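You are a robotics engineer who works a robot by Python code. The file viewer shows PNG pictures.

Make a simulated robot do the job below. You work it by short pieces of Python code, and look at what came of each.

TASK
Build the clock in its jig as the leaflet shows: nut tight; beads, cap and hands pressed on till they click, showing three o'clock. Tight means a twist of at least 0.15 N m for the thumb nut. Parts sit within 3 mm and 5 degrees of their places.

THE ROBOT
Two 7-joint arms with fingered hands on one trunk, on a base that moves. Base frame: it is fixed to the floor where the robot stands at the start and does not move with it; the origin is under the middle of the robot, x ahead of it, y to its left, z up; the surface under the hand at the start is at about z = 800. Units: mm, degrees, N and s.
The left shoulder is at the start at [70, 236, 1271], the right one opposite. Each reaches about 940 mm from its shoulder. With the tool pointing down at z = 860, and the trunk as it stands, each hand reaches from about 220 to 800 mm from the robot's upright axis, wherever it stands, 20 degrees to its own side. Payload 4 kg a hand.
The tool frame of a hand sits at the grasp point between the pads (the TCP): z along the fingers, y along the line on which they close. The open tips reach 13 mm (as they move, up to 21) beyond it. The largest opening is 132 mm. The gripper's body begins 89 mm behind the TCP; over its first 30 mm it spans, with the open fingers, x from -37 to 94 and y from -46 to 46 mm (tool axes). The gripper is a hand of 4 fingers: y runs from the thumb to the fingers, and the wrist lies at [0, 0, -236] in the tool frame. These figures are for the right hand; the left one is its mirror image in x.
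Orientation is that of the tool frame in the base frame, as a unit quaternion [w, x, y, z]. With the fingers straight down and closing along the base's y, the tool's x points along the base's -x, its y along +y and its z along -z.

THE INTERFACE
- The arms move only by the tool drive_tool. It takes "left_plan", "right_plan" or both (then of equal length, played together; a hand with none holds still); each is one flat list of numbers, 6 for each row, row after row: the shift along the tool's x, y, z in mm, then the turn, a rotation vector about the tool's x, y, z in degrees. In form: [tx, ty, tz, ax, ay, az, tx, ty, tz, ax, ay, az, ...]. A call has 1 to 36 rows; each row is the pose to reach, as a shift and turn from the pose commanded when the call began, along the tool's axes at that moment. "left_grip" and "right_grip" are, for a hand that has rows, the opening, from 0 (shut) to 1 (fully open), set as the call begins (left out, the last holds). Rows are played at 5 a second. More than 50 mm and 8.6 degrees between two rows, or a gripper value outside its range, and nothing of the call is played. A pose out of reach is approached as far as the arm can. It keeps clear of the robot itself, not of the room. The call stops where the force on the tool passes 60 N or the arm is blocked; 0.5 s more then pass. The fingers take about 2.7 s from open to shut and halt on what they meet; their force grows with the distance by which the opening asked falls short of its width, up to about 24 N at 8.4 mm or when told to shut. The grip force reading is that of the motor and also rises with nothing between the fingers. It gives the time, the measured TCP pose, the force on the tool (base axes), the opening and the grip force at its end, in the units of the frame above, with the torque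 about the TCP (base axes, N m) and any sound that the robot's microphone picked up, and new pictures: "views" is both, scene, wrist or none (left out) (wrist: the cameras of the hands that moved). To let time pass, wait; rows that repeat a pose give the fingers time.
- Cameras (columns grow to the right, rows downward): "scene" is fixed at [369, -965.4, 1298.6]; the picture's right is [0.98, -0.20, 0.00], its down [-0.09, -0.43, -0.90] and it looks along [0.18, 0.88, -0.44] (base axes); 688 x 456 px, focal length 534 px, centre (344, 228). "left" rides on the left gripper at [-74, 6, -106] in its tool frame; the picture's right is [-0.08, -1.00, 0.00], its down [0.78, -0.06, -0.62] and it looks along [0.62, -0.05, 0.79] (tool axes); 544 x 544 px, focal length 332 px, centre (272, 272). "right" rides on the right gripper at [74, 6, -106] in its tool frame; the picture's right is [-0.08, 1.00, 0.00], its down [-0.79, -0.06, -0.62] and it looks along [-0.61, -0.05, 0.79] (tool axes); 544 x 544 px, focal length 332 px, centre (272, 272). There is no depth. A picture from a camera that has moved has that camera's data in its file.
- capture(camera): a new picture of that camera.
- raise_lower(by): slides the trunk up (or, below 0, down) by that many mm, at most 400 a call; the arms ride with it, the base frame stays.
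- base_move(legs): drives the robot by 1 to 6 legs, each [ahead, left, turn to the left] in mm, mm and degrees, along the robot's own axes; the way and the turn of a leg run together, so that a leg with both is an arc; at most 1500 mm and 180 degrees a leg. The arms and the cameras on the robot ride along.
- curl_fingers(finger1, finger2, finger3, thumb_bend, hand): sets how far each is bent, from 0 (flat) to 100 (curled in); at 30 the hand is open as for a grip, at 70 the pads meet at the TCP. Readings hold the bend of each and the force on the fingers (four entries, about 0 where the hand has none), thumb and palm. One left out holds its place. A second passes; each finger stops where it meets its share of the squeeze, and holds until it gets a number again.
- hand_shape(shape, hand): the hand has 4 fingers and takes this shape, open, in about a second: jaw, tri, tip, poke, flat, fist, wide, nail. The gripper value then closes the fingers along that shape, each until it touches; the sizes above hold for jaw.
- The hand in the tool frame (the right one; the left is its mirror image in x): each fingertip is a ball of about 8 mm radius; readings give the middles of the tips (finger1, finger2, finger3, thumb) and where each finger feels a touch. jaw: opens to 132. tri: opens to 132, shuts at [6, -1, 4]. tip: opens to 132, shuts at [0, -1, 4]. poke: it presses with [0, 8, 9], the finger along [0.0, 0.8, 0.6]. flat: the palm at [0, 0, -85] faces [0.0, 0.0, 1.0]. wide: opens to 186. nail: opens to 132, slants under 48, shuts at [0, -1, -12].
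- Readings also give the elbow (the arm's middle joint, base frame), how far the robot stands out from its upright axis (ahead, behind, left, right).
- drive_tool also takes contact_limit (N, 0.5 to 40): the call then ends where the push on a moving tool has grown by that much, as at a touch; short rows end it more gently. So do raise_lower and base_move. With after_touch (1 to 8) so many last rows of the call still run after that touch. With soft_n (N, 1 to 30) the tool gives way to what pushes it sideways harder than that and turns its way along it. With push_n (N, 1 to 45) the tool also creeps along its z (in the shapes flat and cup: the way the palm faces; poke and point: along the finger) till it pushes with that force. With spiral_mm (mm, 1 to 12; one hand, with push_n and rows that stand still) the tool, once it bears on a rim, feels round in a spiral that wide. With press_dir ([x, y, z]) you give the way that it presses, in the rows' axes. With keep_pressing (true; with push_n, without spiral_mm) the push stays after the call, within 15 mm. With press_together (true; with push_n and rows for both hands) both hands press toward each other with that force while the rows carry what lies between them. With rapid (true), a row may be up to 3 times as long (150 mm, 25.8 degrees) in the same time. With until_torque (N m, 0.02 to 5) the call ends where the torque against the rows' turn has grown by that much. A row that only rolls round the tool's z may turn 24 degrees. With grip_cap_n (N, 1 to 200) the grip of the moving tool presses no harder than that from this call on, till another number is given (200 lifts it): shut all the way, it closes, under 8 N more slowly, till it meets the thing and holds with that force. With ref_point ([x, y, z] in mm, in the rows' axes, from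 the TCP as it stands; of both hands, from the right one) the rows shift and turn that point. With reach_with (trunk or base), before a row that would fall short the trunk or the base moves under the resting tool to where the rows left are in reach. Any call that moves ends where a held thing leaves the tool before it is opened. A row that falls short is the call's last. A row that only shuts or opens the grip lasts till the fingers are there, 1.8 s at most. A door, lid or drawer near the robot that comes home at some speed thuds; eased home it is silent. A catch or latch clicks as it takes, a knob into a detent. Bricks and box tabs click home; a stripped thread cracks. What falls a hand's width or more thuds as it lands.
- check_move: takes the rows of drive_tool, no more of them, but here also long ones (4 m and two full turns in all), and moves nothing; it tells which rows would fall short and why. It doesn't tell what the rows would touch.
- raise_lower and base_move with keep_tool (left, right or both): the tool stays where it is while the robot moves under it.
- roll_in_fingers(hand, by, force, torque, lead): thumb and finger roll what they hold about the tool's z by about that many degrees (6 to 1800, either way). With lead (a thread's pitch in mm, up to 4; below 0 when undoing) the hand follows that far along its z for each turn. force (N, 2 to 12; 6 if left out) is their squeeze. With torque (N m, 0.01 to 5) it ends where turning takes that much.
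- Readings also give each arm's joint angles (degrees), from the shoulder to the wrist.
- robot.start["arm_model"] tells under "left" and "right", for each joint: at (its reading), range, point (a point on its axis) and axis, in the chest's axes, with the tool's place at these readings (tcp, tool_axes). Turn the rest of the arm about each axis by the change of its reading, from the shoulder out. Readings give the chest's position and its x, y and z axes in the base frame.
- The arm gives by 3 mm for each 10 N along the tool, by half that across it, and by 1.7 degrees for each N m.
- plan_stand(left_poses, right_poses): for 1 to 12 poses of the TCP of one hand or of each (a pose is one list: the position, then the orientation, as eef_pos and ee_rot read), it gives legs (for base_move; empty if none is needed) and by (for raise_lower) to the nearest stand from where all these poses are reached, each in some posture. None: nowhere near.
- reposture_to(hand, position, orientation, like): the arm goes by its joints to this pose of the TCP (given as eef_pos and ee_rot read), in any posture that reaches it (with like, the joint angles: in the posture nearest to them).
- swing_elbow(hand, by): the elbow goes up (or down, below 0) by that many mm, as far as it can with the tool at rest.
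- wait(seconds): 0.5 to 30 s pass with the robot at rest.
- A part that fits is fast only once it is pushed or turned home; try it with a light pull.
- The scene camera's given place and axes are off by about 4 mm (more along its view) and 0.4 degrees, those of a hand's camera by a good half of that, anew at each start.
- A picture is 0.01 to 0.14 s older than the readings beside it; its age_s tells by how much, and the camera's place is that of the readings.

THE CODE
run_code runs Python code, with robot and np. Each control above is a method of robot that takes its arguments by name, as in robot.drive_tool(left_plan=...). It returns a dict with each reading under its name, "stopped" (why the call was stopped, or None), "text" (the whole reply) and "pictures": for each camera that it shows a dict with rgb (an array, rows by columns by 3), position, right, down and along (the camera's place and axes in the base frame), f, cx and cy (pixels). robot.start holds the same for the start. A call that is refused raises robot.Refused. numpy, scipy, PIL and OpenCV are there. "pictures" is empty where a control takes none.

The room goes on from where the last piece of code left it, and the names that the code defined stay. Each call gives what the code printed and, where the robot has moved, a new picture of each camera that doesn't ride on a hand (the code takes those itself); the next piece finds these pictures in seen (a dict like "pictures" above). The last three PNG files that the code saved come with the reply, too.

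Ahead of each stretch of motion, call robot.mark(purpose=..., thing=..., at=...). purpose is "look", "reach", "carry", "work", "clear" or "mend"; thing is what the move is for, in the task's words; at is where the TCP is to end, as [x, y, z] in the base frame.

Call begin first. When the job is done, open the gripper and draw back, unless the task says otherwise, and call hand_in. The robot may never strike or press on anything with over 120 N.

Request:
begin()

```text
The code runs in /workdir/runs/start0.
t: 0.0
left_eef_pos: [405.6, 62.5, 1101.4]
left_ee_rot: [-0.001, 0.0, 1.0, 0.0]
left_ft_force: [-0.4, 0.0, -0.2]
left_moment: [-0.02, -0.02, -0.01]
left_grip_width: 131.6
left_grasp_force: 0.0
left_shape: jaw
left_bend: [30.0, 30.0, 30.0, 30.0]
left_finger forces: [0.0, 0.0, 0.1, 0.1, 0.0, 0.0]
left_fingertips: [[-23.4, 73.4, 5.1], [0.1, 74.1, 4.4], [23.6, 73.8, 5.7], [0.6, -76.0, 3.6]]
left_joint angles: [118.0, 24.2, -93.4, 120.8, -83.6, 26.0, -82.7]
left_elbow: [360.2, 350.0, 1426.7]
right_eef_pos: [407.9, -383.9, 1118.7]
right_ee_rot: [0.0, 0.0, 1.0, 0.001]
right_ft_force: [0.3, 0.5, -0.2]
right_moment: [-0.01, 0.01, -0.01]
right_grip_width: 131.8
right_grasp_force: 0.0
right_shape: jaw
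right_bend: [30.0, 30.0, 30.0, 30.0]
right_finger forces: [0.0, 0.1, 0.0, 0.0, 0.1, 0.0]
right_fingertips: [[22.3, 73.5, 4.6], [-0.2, 74.0, 5.0], [-23.4, 74.1, 4.3], [-0.2, -75.0, 3.9]]
right_joint angles: [-12.1, 125.7, 21.2, 122.9, -74.0, 31.9, 48.2]
right_elbow: [142.2, -511.8, 1473.5]
trunk travel left (down, up): [-750.0, 190.0]
robot x, y, heading: [-0.5, -2.5, 0.2]
stands out: [506.0, 288.0, 409.0, 598.0]
chest position: [4.3, -0.9, 1270.6]
chest axes: [[1.0, 0.0, -0.0029], [0.0, 1.0, 0.0011], [0.0029, -0.0011, 1.0]]
at 0 s; pictures: scene
```

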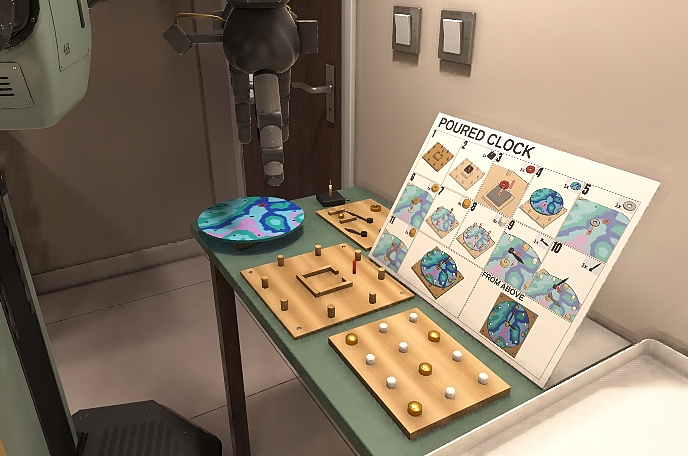

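```python
from PIL import Image
import cv2, os
print(os.getcwd())
print(robot.start.keys())
def save(p,name,scale=1,box=None):
    im=Image.fromarray(p['rgb'])
    if box: im=im.crop(box)
    if scale!=1: im=im.resize((int(im.width*scale),int(im.height*scale)),Image.LANCZOS)
    im.save(name)
P={}
for c in ['scene','left','right']:
    r=robot.capture(camera=c)
    P[c]=r['pictures'][c]
    print({k:v for k,v in P[c].items() if k!='rgb'})
save(P['scene'],'s.png',4,(360,100,670,400))
save(P['left'],'l.png',2)
save(P['right'],'r.png',2)
print(robot.start['arm_model'])
```

```text
/workdir/runs/start0
dict_keys(['stopped', 'text', 't', 'left_eef_pos', 'left_ee_rot', 'left_ft_force', 'left_moment', 'left_grip_width', 'left_grasp_force', 'left_shape', 'left_bend', 'left_finger forces', 'left_fingertips', 'left_joint angles', 'left_elbow', 'right_eef_pos', 'right_ee_rot', 'right_ft_force', 'right_moment', 'right_grip_width', 'right_grasp_force', 'right_shape', 'right_bend', 'right_finger forces', 'right_fingertips', 'right_joint angles', 'right_elbow', 'trunk travel left (down, up)', 'robot x, y, heading', 'stands out', 'chest position', 'chest axes', 'pictures', 'arm_model'])
{'position': array([ 369. , -965.4, 1298.6]), 'right': array([ 0.9792, -0.203 ,  0.    ]), 'down': array([-0.0888, -0.4283, -0.8992]), 'along': array([ 0.1825,  0.8805, -0.4374]), 'f': 533.7, 'cx': 344.0, 'cy': 228.0, 'age_s': 0.046}
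{'position': array([ 480.1,   66.8, 1207.7]), 'right': array([ 7.85e-02, -9.97e-01, -1.00e-04]), 'down': array([-0.7835, -0.0617,  0.6183]), 'along': array([-0.6164, -0.0485, -0.786 ]), 'f': 332.0, 'cx': 272.0, 'cy': 272.0, 'age_s': 0.034}
{'position': array([ 334.5, -378.7, 1224. ]), 'right': array([7.630e-02, 9.971e-01, 6.000e-04]), 'down': array([ 0.7854, -0.0605,  0.6162]), 'along': array([ 0.6144, -0.0466, -0.7877]), 'f': 332.0, 'cx': 272.0, 'cy': 272.0, 'age_s': 0.04}
{'left': {'at': [118.01, 24.22, -93.4, 120.81, -83.65, 26.03, -82.69], 'range': [[-66.0, 170.0], [-23.0, 147.0], [-147.0, 147.0], [2.0, 144.0], [-84.0, 84.0], [-115.0, 115.0], [-172.0, 172.0]], 'point': [[66.4, 163.6, 0.3], [66.4, 236.9, 0.2], [150.1, 279.7, 45.0], [357.8, 351.0, 154.1], [364.0, 69.4, 140.4], [398.4, 65.0, 70.0], [398.6, 64.9, 15.0]], 'axis': [[0.0, -1.0, 0.0011], [-0.4721, 0.0009, 0.8815], [-0.8039, -0.4107, -0.4301], [0.4498, 0.0532, -0.8915], [-0.8897, 0.1134, -0.4422], [0.1269, 0.9919, -0.0009], [-0.0035, 0.0014, 1.0]], 'slides': [False, False, False, False, False, False, False], 'tcp': [399.2, 64.7, -166.3], 'tool_axes': [[-1.0, -0.0004, -0.0035], [-0.0004, 1.0, -0.0014], [0.0035, -0.0014, -1.0]]}, 'right': {'at': [-12.08, 125.74, 21.23, 122.9, -73.97, 31.9, 48.16], 'range': [[-66.0, 170.0], [-23.0, 147.0], [-147.0, 147.0], [2.0, 144.0], [-84.0, 84.0], [-115.0, 115.0], [-172.0, 172.0]], 'point': [[66.4, -160.9, 0.6], [66.4, -234.2, 0.7], [78.9, -318.7, 60.4], [138.8, -509.2, 202.5], [369.0, -353.8, 154.5], [400.2, -381.5, 88.0], [400.5, -381.6, 33.0]], 'axis': [[0.0, -1.0, 0.0011], [-0.9785, 0.0002, 0.2064], [0.1206, -0.8111, 0.5724], [-0.1982, 0.5453, 0.8145], [0.6297, -0.566, 0.5322], [0.6672, 0.7448, 0.0027], [0.0051, -0.0009, -1.0]], 'slides': [False, False, False, False, False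, False, False], 'tcp': [401.4, -381.7, -148.3], 'tool_axes': [[-1.0, 0.0002, -0.0051], [0.0002, 1.0, -0.0009], [0.0051, -0.0009, -1.0]]}}
at 0 s; pictures: s.png, l.png, r.png
```

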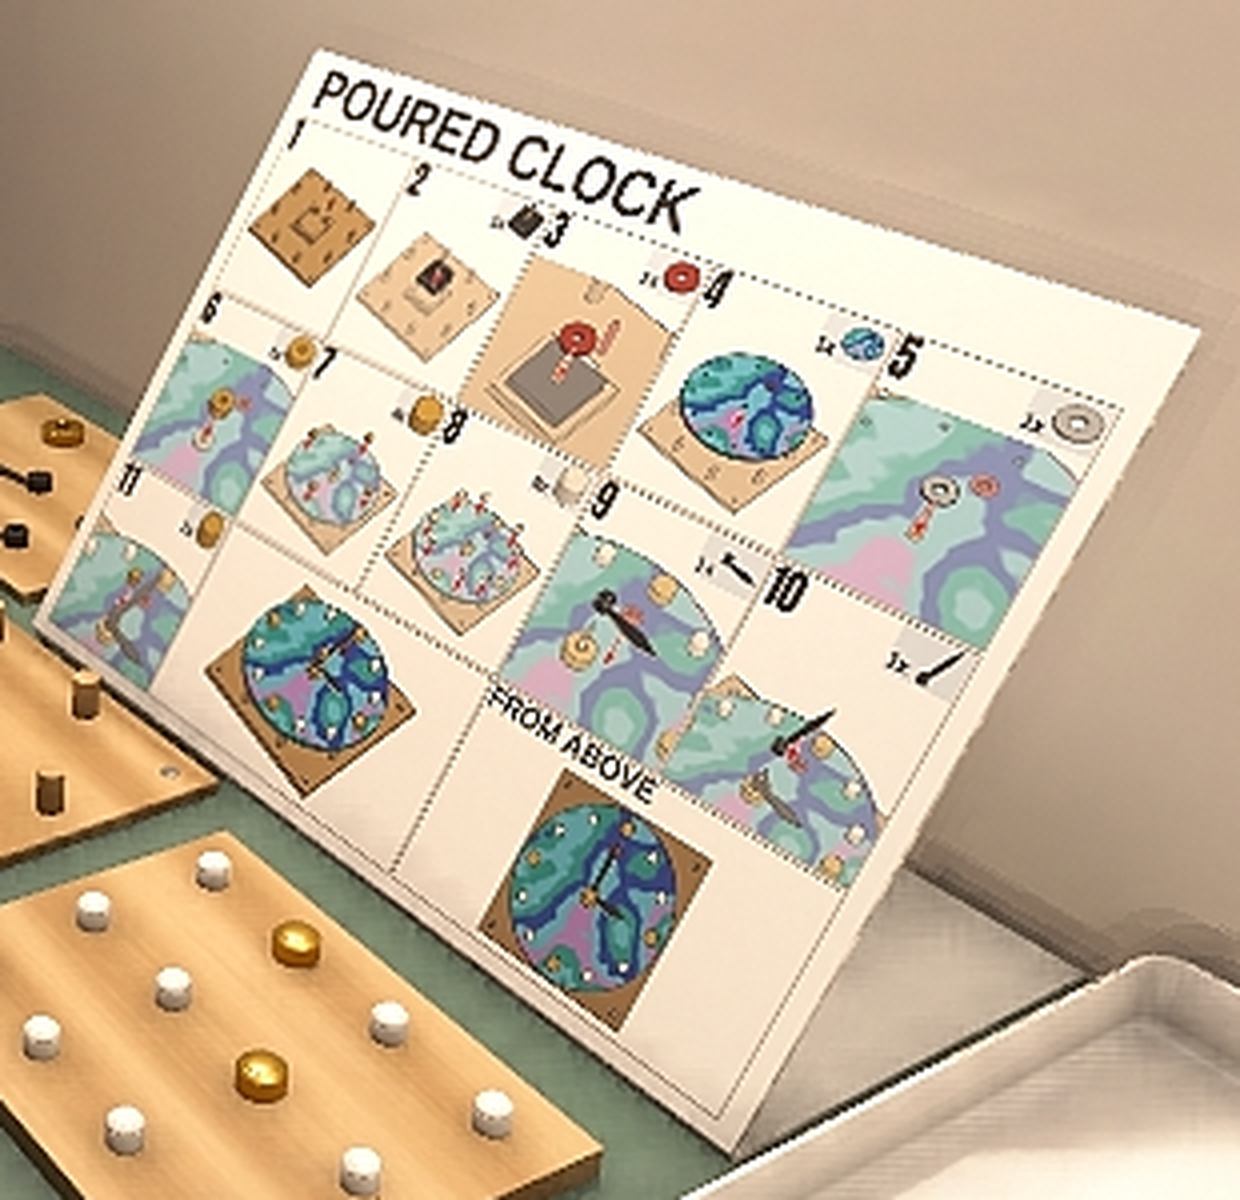

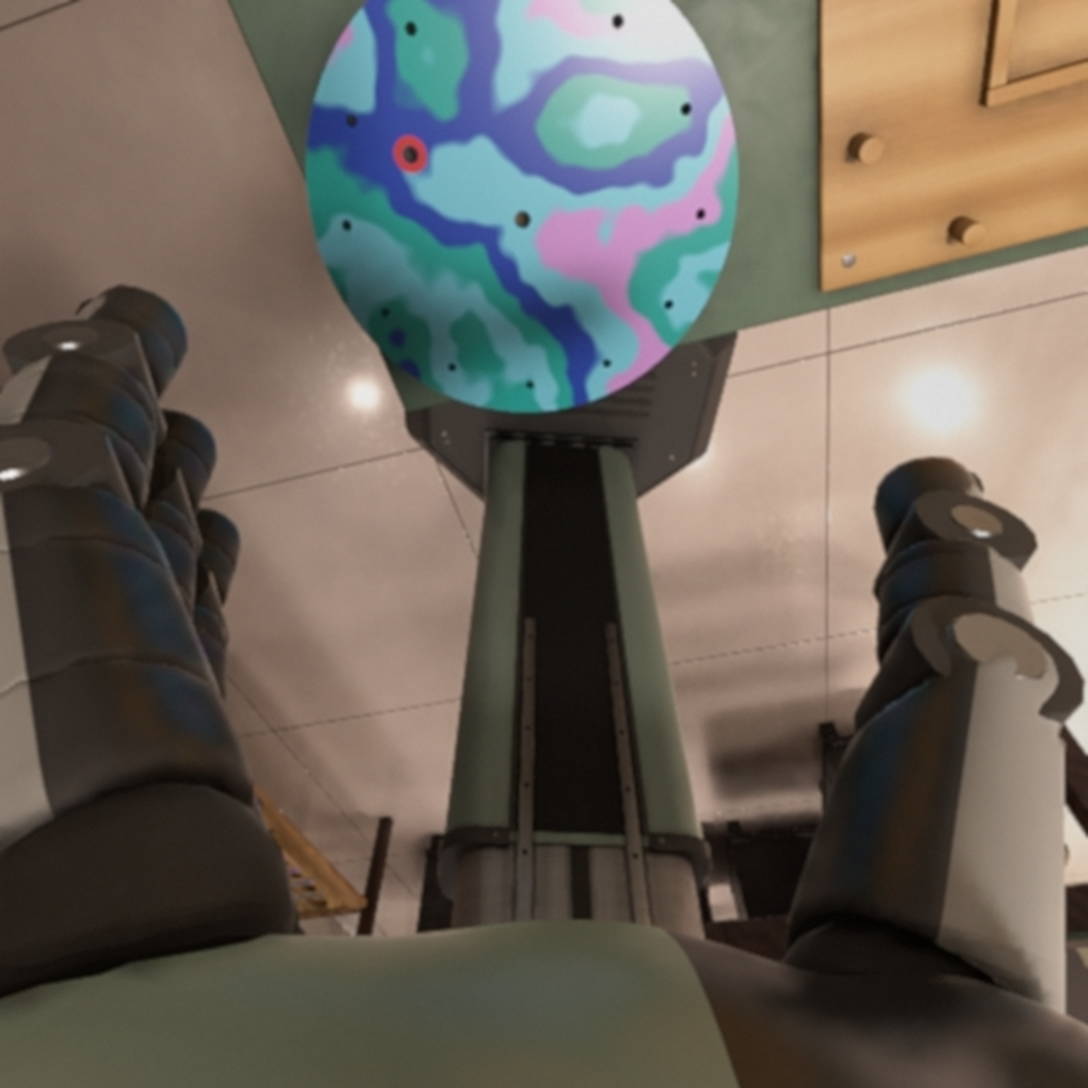

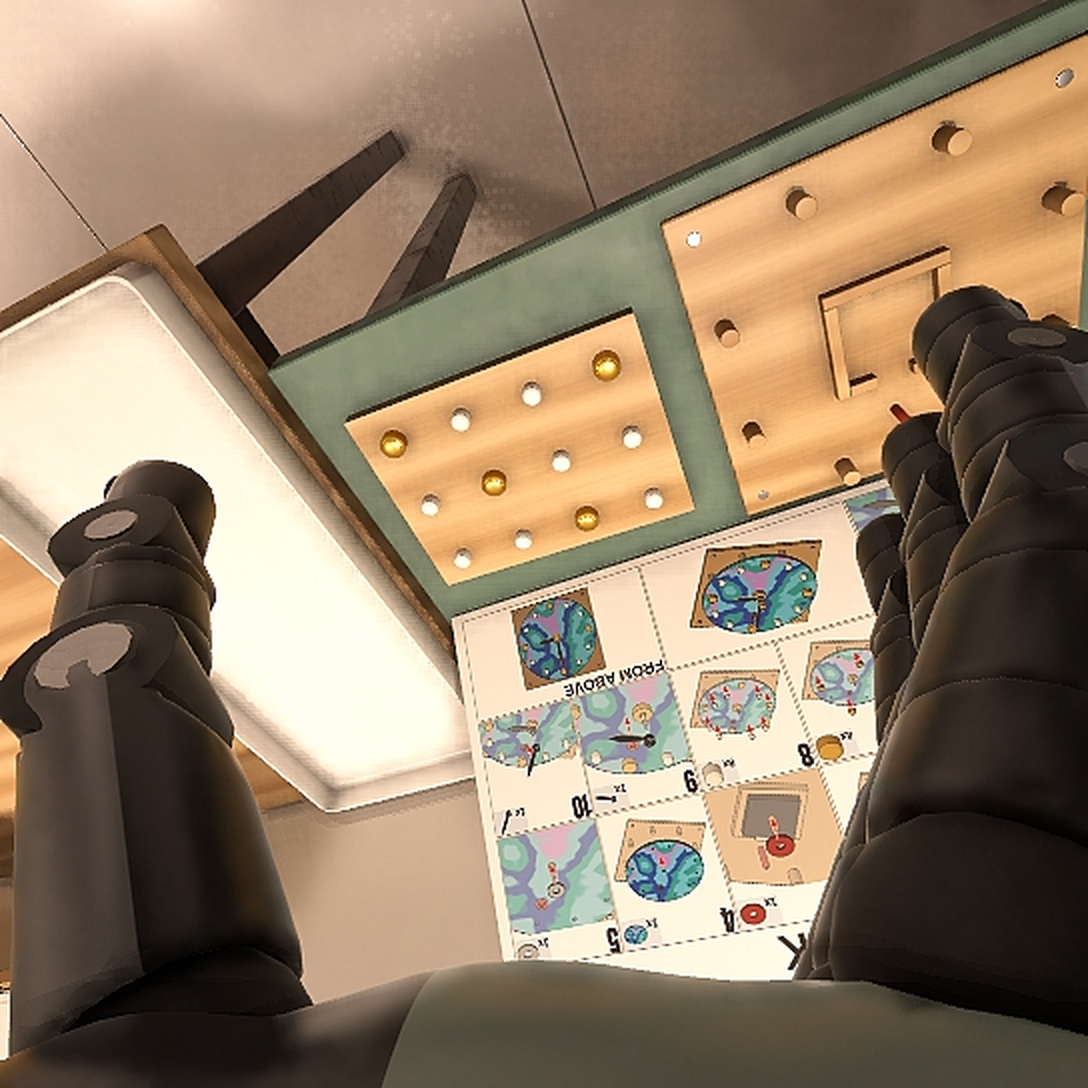

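```python
save(P['scene'],'s.png',6,(180,160,420,350))
save(P['right'],'r.png',5,(220,230,460,490))
save(P['scene'],'l.png',5,(310,290,530,450))
```

```text
at 0 s; pictures: s.png, r.png, l.png
```

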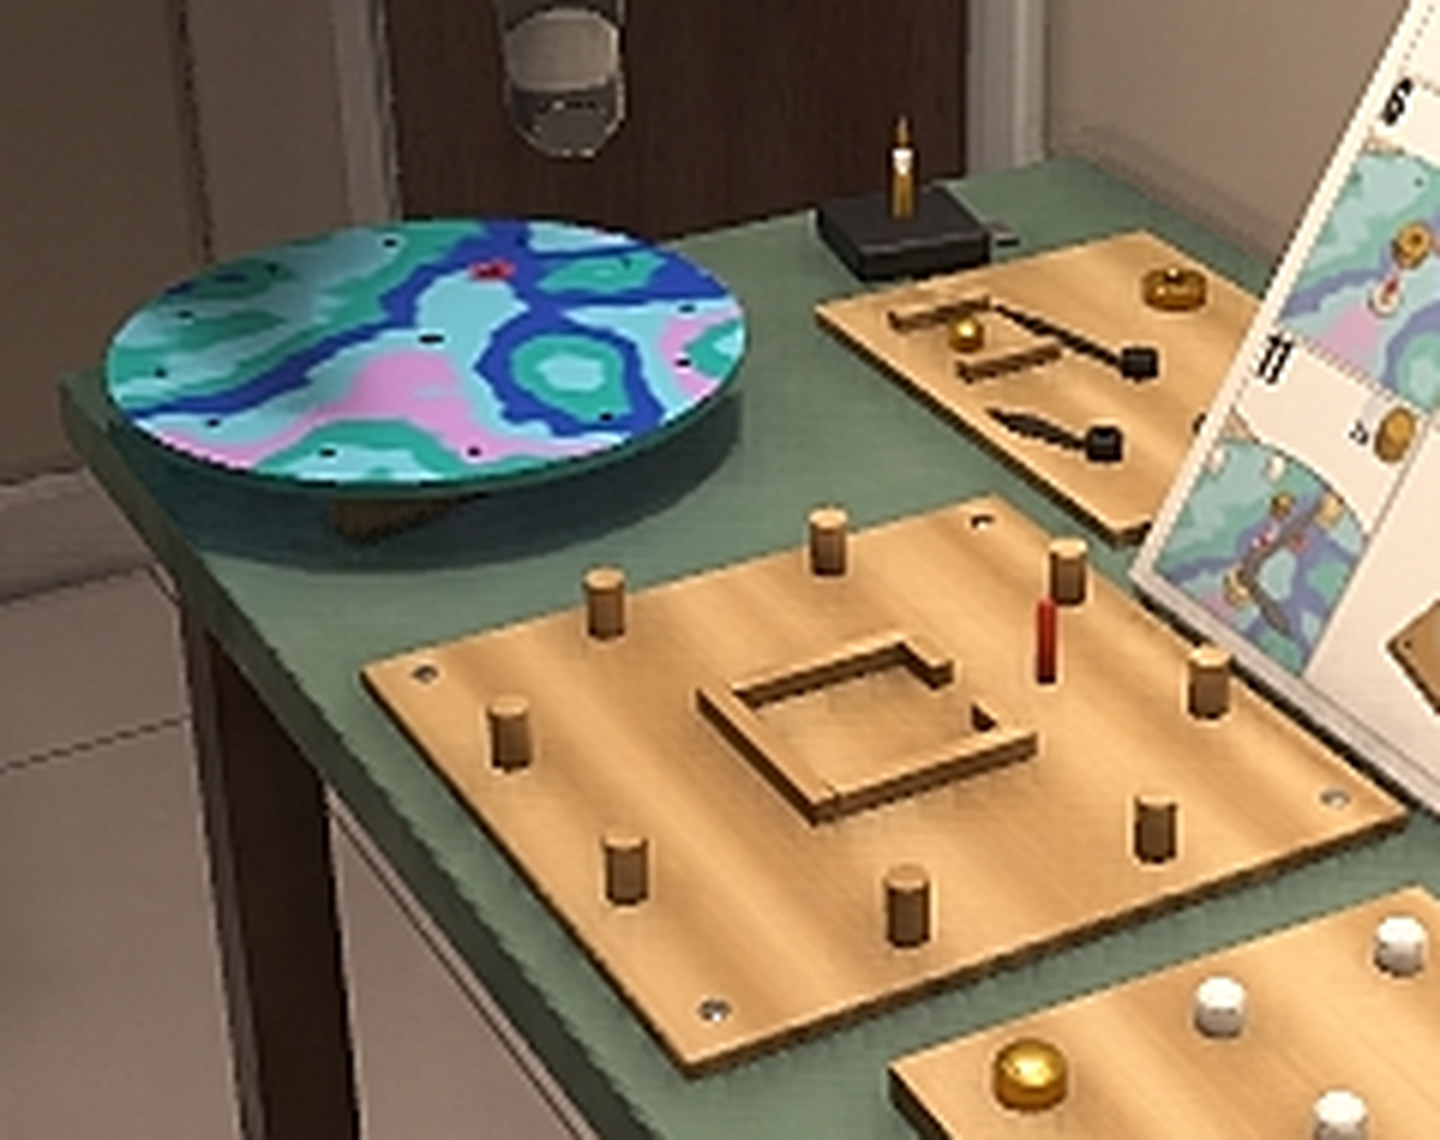

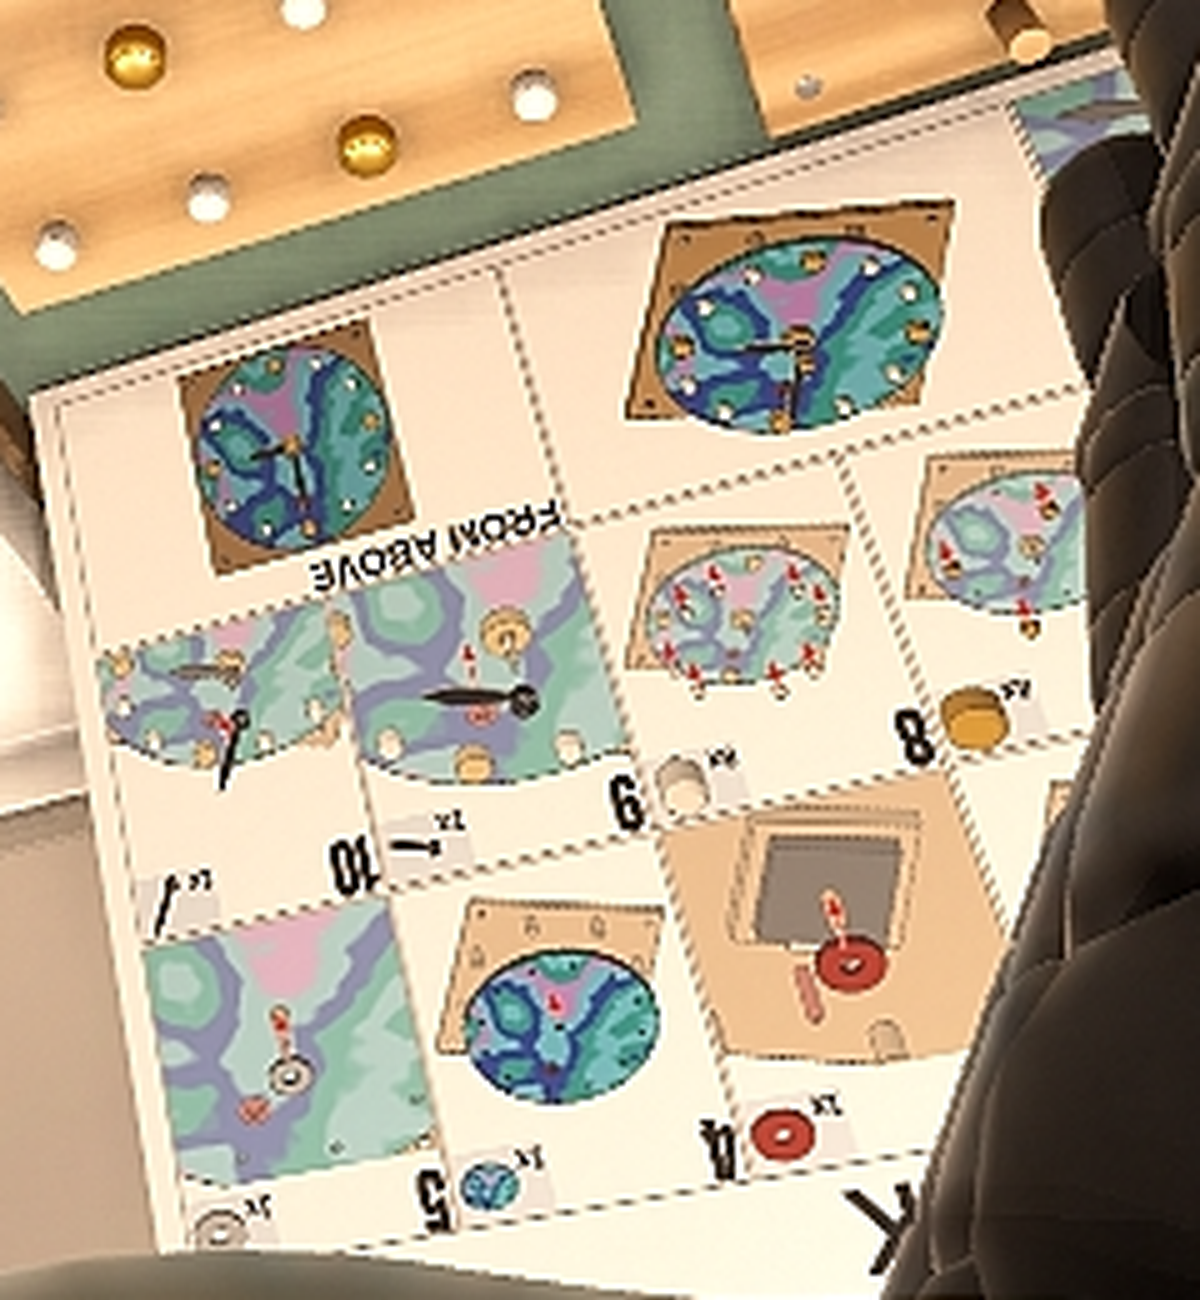

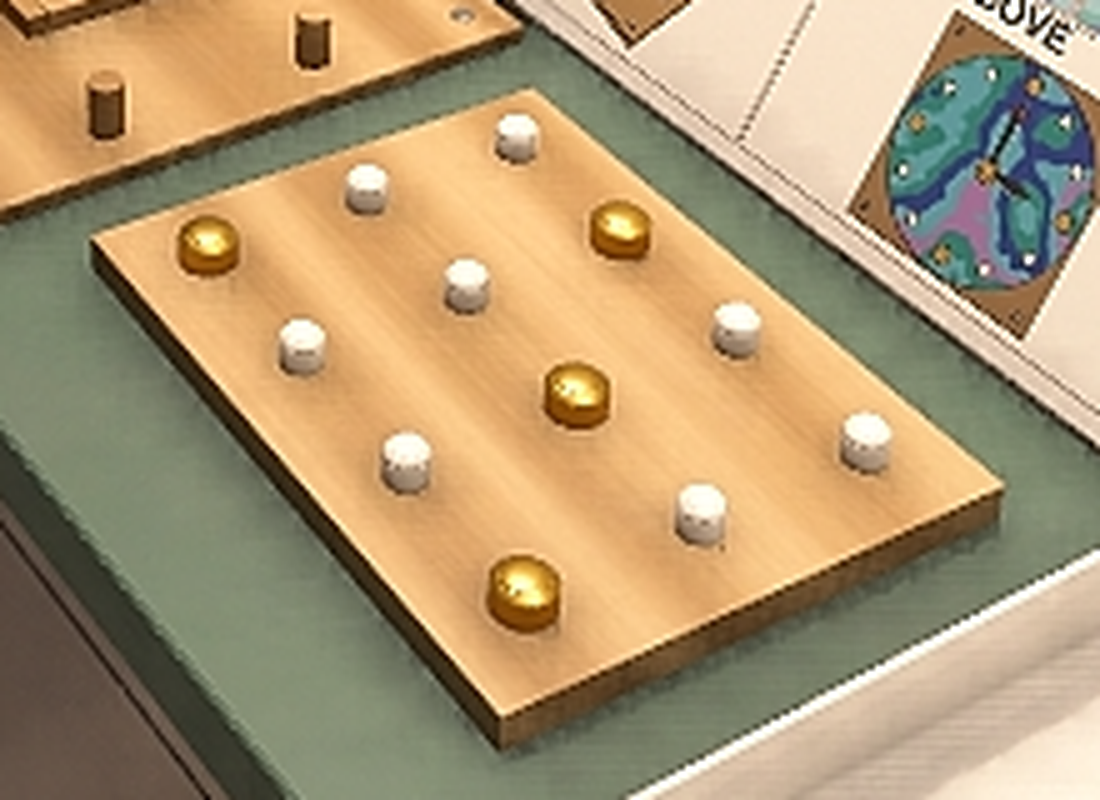

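```python
from scipy.spatial.transform import Rotation as Rot
def ray(p,u,v):
    d=p['along']+p['right']*(u-p['cx'])/p['f']+p['down']*(v-p['cy'])/p['f']
    return np.array(p['position'],float), d/np.linalg.norm(d)
def onz(p,u,v,z):
    o,d=ray(p,u,v); return o+d*(z-o[2])/d[2]
def proj(p,X):
    X=np.asarray(X,float)-p['position']
    z=X@p['along']
    return np.stack([p['cx']+p['f']*(X@p['right'])/z, p['cy']+p['f']*(X@p['down'])/z],-1)
def tri(obs):
    A=np.zeros((3,3));b=np.zeros(3);rs=[]
    for p,u,v in obs:
        o,d=ray(p,u,v);M=np.eye(3)-np.outer(d,d);A+=M;b+=M@o;rs.append((o,M))
    X=np.linalg.solve(A,b)
    return X.round(1),[round(float(np.linalg.norm(M@(X-o))),1) for o,M in rs]
def topview(p,z,x0,x1,y0,y1,s=3,grid=50,name=None):
    # picture: up=+x, left=+y
    xs=np.arange(x1,x0,-1/s); ys=np.arange(y1,y0,-1/s)
    Xg,Yg=np.meshgrid(xs,ys,indexing='ij')
    uv=proj(p,np.stack([Xg,Yg,np.full_like(Xg,z)],-1)).astype(np.float32)
    im=cv2.remap(p['rgb'],uv[...,0]-0.5,uv[...,1]-0.5,cv2.INTER_CUBIC)
    im=im.copy()
    if grid:
        for x in np.arange(np.ceil(x0/grid)*grid,x1,grid):
            r=int(round((x1-x)*s)); cv2.line(im,(0,r),(12,r),(255,255,0),1); cv2.putText(im,str(int(x)),(14,r+4),0,0.4,(255,255,0),1)
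            for y in np.arange(np.ceil(y0/grid)*grid,y1,grid):
                c=int(round((y1-y)*s)); cv2.drawMarker(im,(c,r),(255,0,0),cv2.MARKER_CROSS,5,1)
        for y in np.arange(np.ceil(y0/grid)*grid,y1,grid):
            c=int(round((y1-y)*s)); cv2.line(im,(c,0),(c,12),(255,255,0),1); cv2.putText(im,str(int(y)),(c-12,24),0,0.4,(255,255,0),1)
    if name: Image.fromarray(im).save(name)
    return im
S,L0,R0=P['scene'],P['left'],P['right']
def sc(u,v): return (S,180+u/6,160+v/6)
def rr(u,v): return (R0,u/2,v/2)
def ll(u,v): return (L0,u/2,v/2)
print('jig corner near-right',tri([sc(688,1063),rr(663,224)]))
print('jig screw near-right',tri([sc(712,1009),rr(694,239)]))
print('jig screw near-left',tri([sc(425,673),rr(1064,77),ll(849,260)]))
print('jig screw far-right',tri([sc(1335,798),rr(763,495)]))
print('post',tri([sc(508,705),rr(958,141),ll(970,232)]))
print('post',tri([sc(605,576),rr(1072,203),ll(871,149)]))
print('post',tri([sc(626,840),rr(803,206)]))
print('dial c',tri([sc(431,339),ll(523,218)]))
print('dial red',tri([sc(491,269),ll(410,154)]))
print('gold1',tri([(S,310+208/5,290+240/5),rr(606,366)]))
print('gold',tri([(S,310+525/5,290+588/5),rr(393,444)]))
topview(S,800,250,800,-550,350,s=1.5,name='s.png')
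topview(R0,808,250,650,-550,0,s=2,name='r.png')
topview(L0,830,250,650,-150,250,s=2,name='l.png');
```

```text
jig corner near-right (array([ 429.7, -316.2,  802.2]), [1.8, 1.8])
jig screw near-right (array([ 438.5, -298.1,  804.4]), [2.1, 2.1])
jig screw near-left (array([ 378.4, -115.4,  805.2]), [5.4, 3.5, 7.9])
jig screw far-right (array([ 623.7, -235.4,  805.2]), [2.7, 2.7])
post (array([ 401. , -168.2,  821.6]), [5.7, 2.7, 8.2])
post (array([435.2, -98.9, 823.4]), [5.4, 3.0, 7.9])
post (array([ 422.5, -242.5,  821.2]), [1.4, 1.4])
dial c (array([392.2,  72.1, 828. ]), [6.2, 6.2])
dial red (array([417. , 130. , 828.2]), [6.2, 6.2])
gold1 (array([ 508.9, -352. ,  815.5]), [1.7, 1.7])
gold (array([ 555.2, -501.3,  815.2]), [1.3, 1.3])
at 0 s; pictures: s.png, r.png, l.png
```

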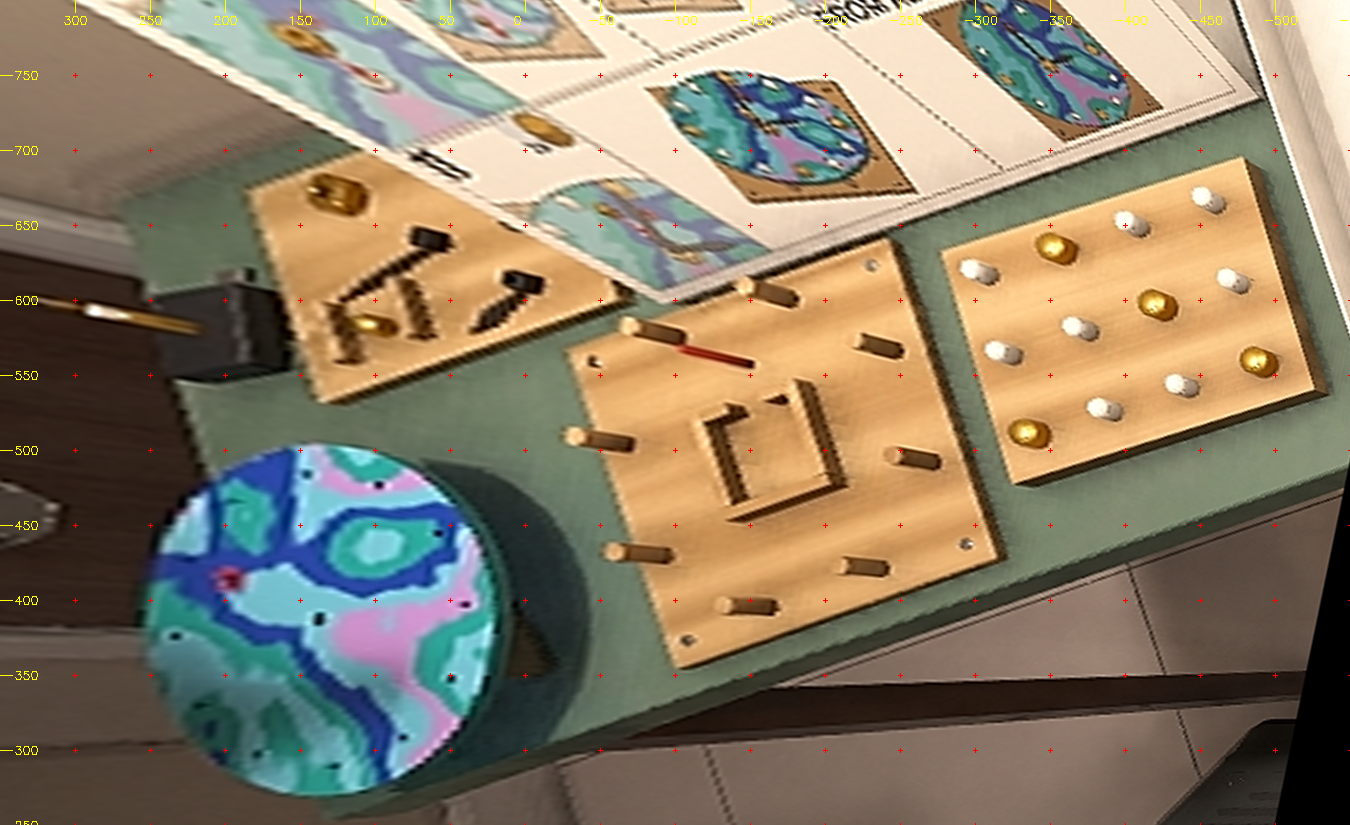

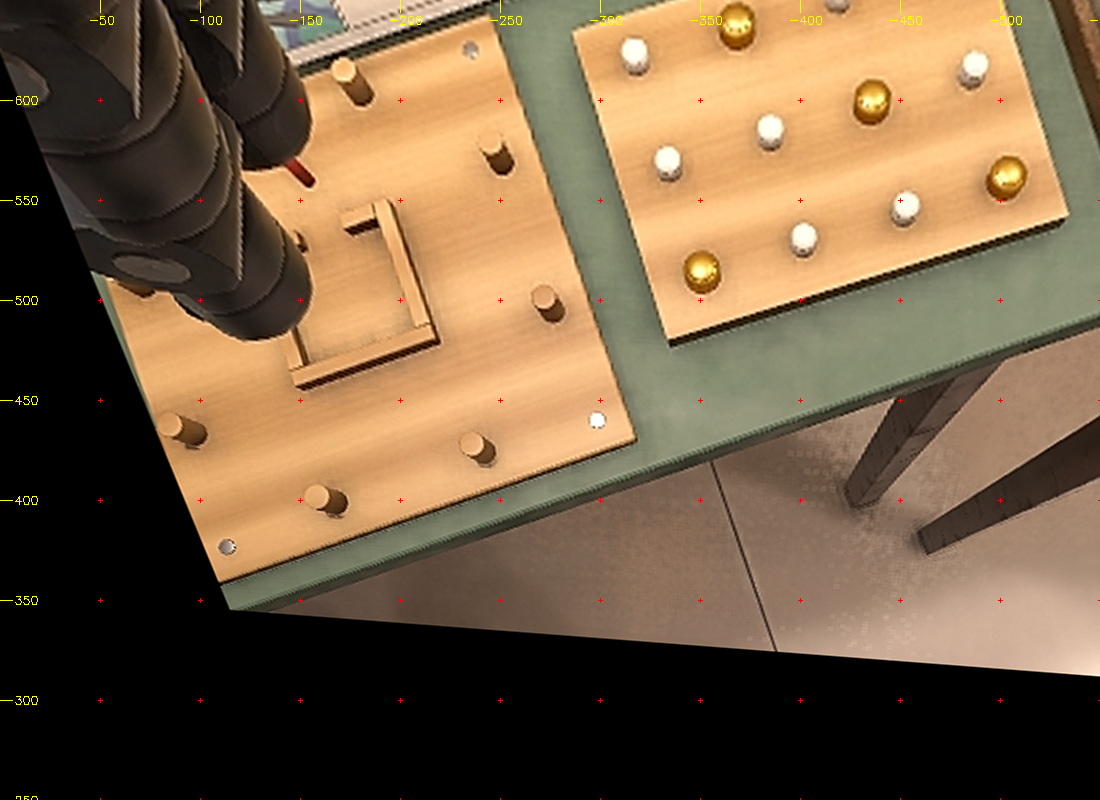

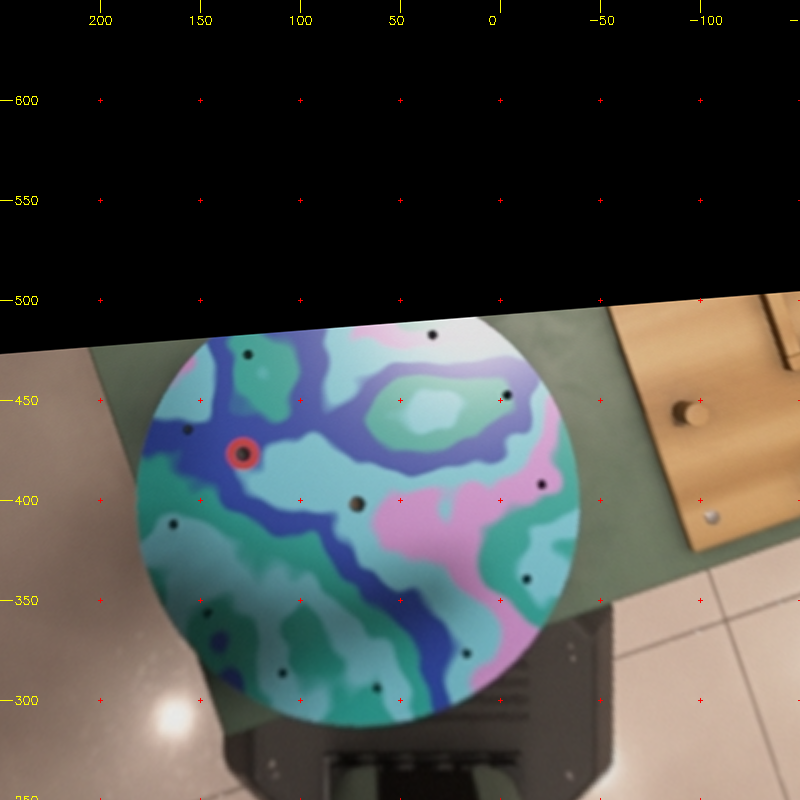

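```python
for nm,(u,v) in dict(a=(817,212),b=(868,252),c=(990,232),d=(935,186),shaft=(902,215)).items():
    print(nm,onz(S,180+u/6,160+v/6,816).round(1), onz(S,180+u/6,160+v/6,820).round(1))
print('bottom',onz(S,180+868/6,160+283/6,800).round(1),onz(S,180+988/6,160+262/6,800).round(1))
print('table corner',onz(S,180+1070/6,160+158/6,800).round(1))
def q2R(q): return Rot.from_quat([q[1],q[2],q[3],q[0]]).as_matrix()
def R2q(R):
    x,y,z,w=Rot.from_matrix(R).as_quat(); return [w,x,y,z]
def Rz(a): return Rot.from_euler('z',a,degrees=True).as_matrix()
def Rt(psi): return Rz(psi)@np.diag([-1.,1,-1])
def yaw(R): return np.degrees(np.arctan2(-R[0,1],R[1,1]))
LAST=dict(robot.start)
def meas(h,r=None):
    r=r or LAST
    return np.array(r[h+'_eef_pos'],float),q2R(r[h+'_ee_rot'])
CMD={h:(meas(h)[0],Rt(0)) for h in ['left','right']}
def rows_from(h,poses):
    p0,R0_=CMD[h]; out=[]
    for p,R in poses:
        out+=list(R0_.T@(p-p0))+list(Rot.from_matrix(R0_.T@R).as_rotvec(degrees=True))
    return [float(x) for x in out]
def dense(p0,Ra,wps,blend=25):
    # wps: list of (pos,R or psi or None); corners rounded
    pts=[np.array(p0,float)];Rs=[Ra]
    for p,R in wps:
        pts.append(np.array(p,float)); Rs.append(Rs[-1] if R is None else (Rt(R) if np.isscalar(R) else R))
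    n=len(pts)-1
    def lin(t):
        i=min(int(t),n-1); f=t-i
        return pts[i]+f*(pts[i+1]-pts[i]), Rs[i]@Rot.from_rotvec(f*Rot.from_matrix(Rs[i].T@Rs[i+1]).as_rotvec()).as_matrix()
    L=[max(np.linalg.norm(pts[i+1]-pts[i]),1e-6) for i in range(n)]
    out=[]
    for t in np.linspace(0,n,200*n+1):
        p,R=lin(t); k=int(round(t))
        if 0<k<n:
            b=min(blend,0.48*L[k-1],0.48*L[k]); fa,fb=b/L[k-1],b/L[k]
            if k-fa<t<k+fb:
                s=0.5*(t-(k-fa))/fa if t<k else 0.5+0.5*(t-k)/fb
                A=lin(k-fa)[0];B=lin(k+fb)[0]
                p=(1-s)**2*A+2*s*(1-s)*pts[k]+s*s*B
        out.append((p,R))
    return out
def cost(D,v,w):
    c=[0]
    for (a,A),(b,B) in zip(D[:-1],D[1:]):
        c.append(c[-1]+max(np.linalg.norm(b-a)/v,np.degrees(Rot.from_matrix(A.T@B).magnitude())/w,1e-9))
    return np.array(c)
def ease(n,ramp=2.5):
    t=(np.arange(n)+0.5); vel=np.minimum(1,np.minimum(t,n-t)/ramp); s=np.cumsum(vel); return s/s[-1],s[-1]
def nrows(c,ramp=2.5):
    n=1
    while ease(n,ramp)[1]<c: n+=1
    return n
def sample(D,c,n,ramp=2.5):
    s,_=ease(n,ramp); idx=np.interp(s*c[-1],c,np.arange(len(D))); out=[]
    for f in idx:
        i=min(int(f),len(D)-2); g=f-i
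        out.append((D[i][0]*(1-g)+D[i+1][0]*g, D[i][1]@Rot.from_rotvec(g*Rot.from_matrix(D[i][1].T@D[i+1][1]).as_rotvec()).as_matrix()))
    return out
def mkplan(W,v=38,w=8,blend=25,nmin=1,ramp=2.0):
    D={h:dense(*CMD[h],W[h],blend) for h in W}; C={h:cost(D[h],v,w) for h in W}
    n=max([nmin]+[nrows(C[h][-1],ramp) for h in W])
    return {h:sample(D[h],C[h],n,ramp) for h in W}
def show(r,hs=('left','right')):
    print('t',r['t'],'stopped:',r['stopped'], {k:r[k] for k in r if 'sound' in k or 'heard' in k})
    for h in hs:
        p,R=meas(h,r)
        print(' ',h,'pos',p,'dcmd',(p-CMD[h][0]).round(1),'yaw %.1f'%yaw(R),'z',R[:,2].round(3),'F',r[h+'_ft_force'],'M',r[h+'_moment'],'w',r[h+'_grip_width'],'g',r[h+'_grasp_force'])
LOG=[]
def note(r):
    global LAST
    LAST=r; LOG.append(r); return r
def extra(r):
    return [l for l in r['text'].split('\n') if not l.startswith(('left_','right_','t:','trunk','robot x','stands','chest'))]
def play(PL,hold=0,resync=False,**kw):
    args={h+'_plan':rows_from(h,PL[h]+[PL[h][-1]]*hold) for h in PL}
    r=note(robot.drive_tool(**args,**kw))
    for h in PL:
        if r['stopped'] or resync:
            CMD[h]=(meas(h,r)[0],PL[h][-1][1] if np.degrees(Rot.from_matrix(PL[h][-1][1].T@meas(h,r)[1]).magnitude())<1.5 else meas(h,r)[1])
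        else: CMD[h]=PL[h][-1]
    show(r,list(PL)); e=extra(r)
    if e: print('  ',e)
    return r
def go(h,wps,v=38,w=8,blend=25,nmin=1,hold=0,ramp=2.0,grip=None,**kw):
    if grip is not None: kw[h+'_grip']=grip
    return play(mkplan({h:wps},v,w,blend,nmin,ramp),hold=hold,**kw)
def check(W,**kw):
    PL=mkplan(W,**kw)
    r=robot.check_move(**{h+'_plan':rows_from(h,PL[h]) for h in PL}); print(len(PL[list(PL)[0]]),'rows:',r['text']); return r
PICS=[]
def cap(c,name=None,scale=2):
    r=robot.capture(camera=c); p=dict(r['pictures'][c]); p['cam']=c; p['id']=len(PICS)
    if c!='scene':
        p['tcp'],p['R']=meas(c); p['cmd']=CMD[c]; p['tips']=LAST[c+'_fingertips']
    PICS.append(p)
    if name: save(p,name,scale)
    print('pic',p['id'],c)
    return p
S=cap('scene');L0=cap('left');R0=cap('right')
check({'left':[((490,120,1030),46),((565,170,950),93)]})
```

```text
a [541.7 192.4 816. ] [540.3 182.8 820. ]
b [554.6 148.8 816. ] [553.  139.6 820. ]
c [604.4 158.6 816. ] [602.4 149.3 820. ]
d [592.5 209.8 816. ] [590.6 200.  820. ]
shaft [574.  182.5 816. ] [572.3 173.  820. ]
bottom [555.5 155.7 800. ] [605.2 166.3 800. ]
table corner [661.9 268.2 800. ]
pic 0 scene
pic 1 left
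pic 2 right
14 rows: every row is in reach
left fingertips at the last pose, as now bent (base frame): [[488.0, 190.0, 946.0], [490.0, 167.0, 946.0], [491.0, 144.0, 946.0], [639.0, 175.0, 947.0]]
at 0 s; pictures: scene
```

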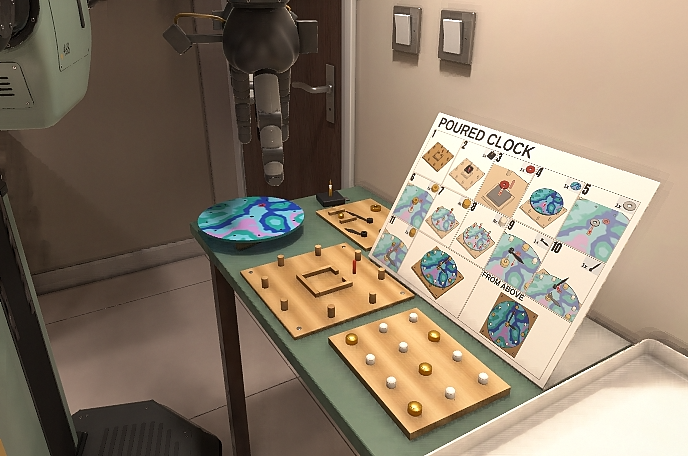

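```python
robot.mark(purpose='reach',thing='clock movement',at=[573,175,822])
go('left',[((505,130,1030),56)])
L1=cap('left','l.png')
go('left',[((565,172,950),101)])
L2=cap('left','r.png')
```

```text
t 3.1 stopped: None {}
  left pos [ 504.1  130.9 1031.6] dcmd [-0.9  0.9  1.6] yaw 55.9 z [-0.003  0.001 -1.   ] F [0.4, 0.4, 1.0] M [-0.01, -0.02, -0.01] w 131.6 g 0.1
   ["left joints allow a turn about the tool's z of: [130.0, -220.0]"]
pic 3 left
t 5.3 stopped: None {}
  left pos [563.4 173.8 950.7] dcmd [-1.6  1.8  0.7] yaw 101.2 z [-0.001 -0.002 -1.   ] F [0.0, 0.5, 0.0] M [0.0, 0.0, -0.01] w 131.6 g 0.1
   ["left joints allow a turn about the tool's z of: [170.0, -190.0]"]
pic 4 left
at 5 s; pictures: scene, l.png, r.png
```

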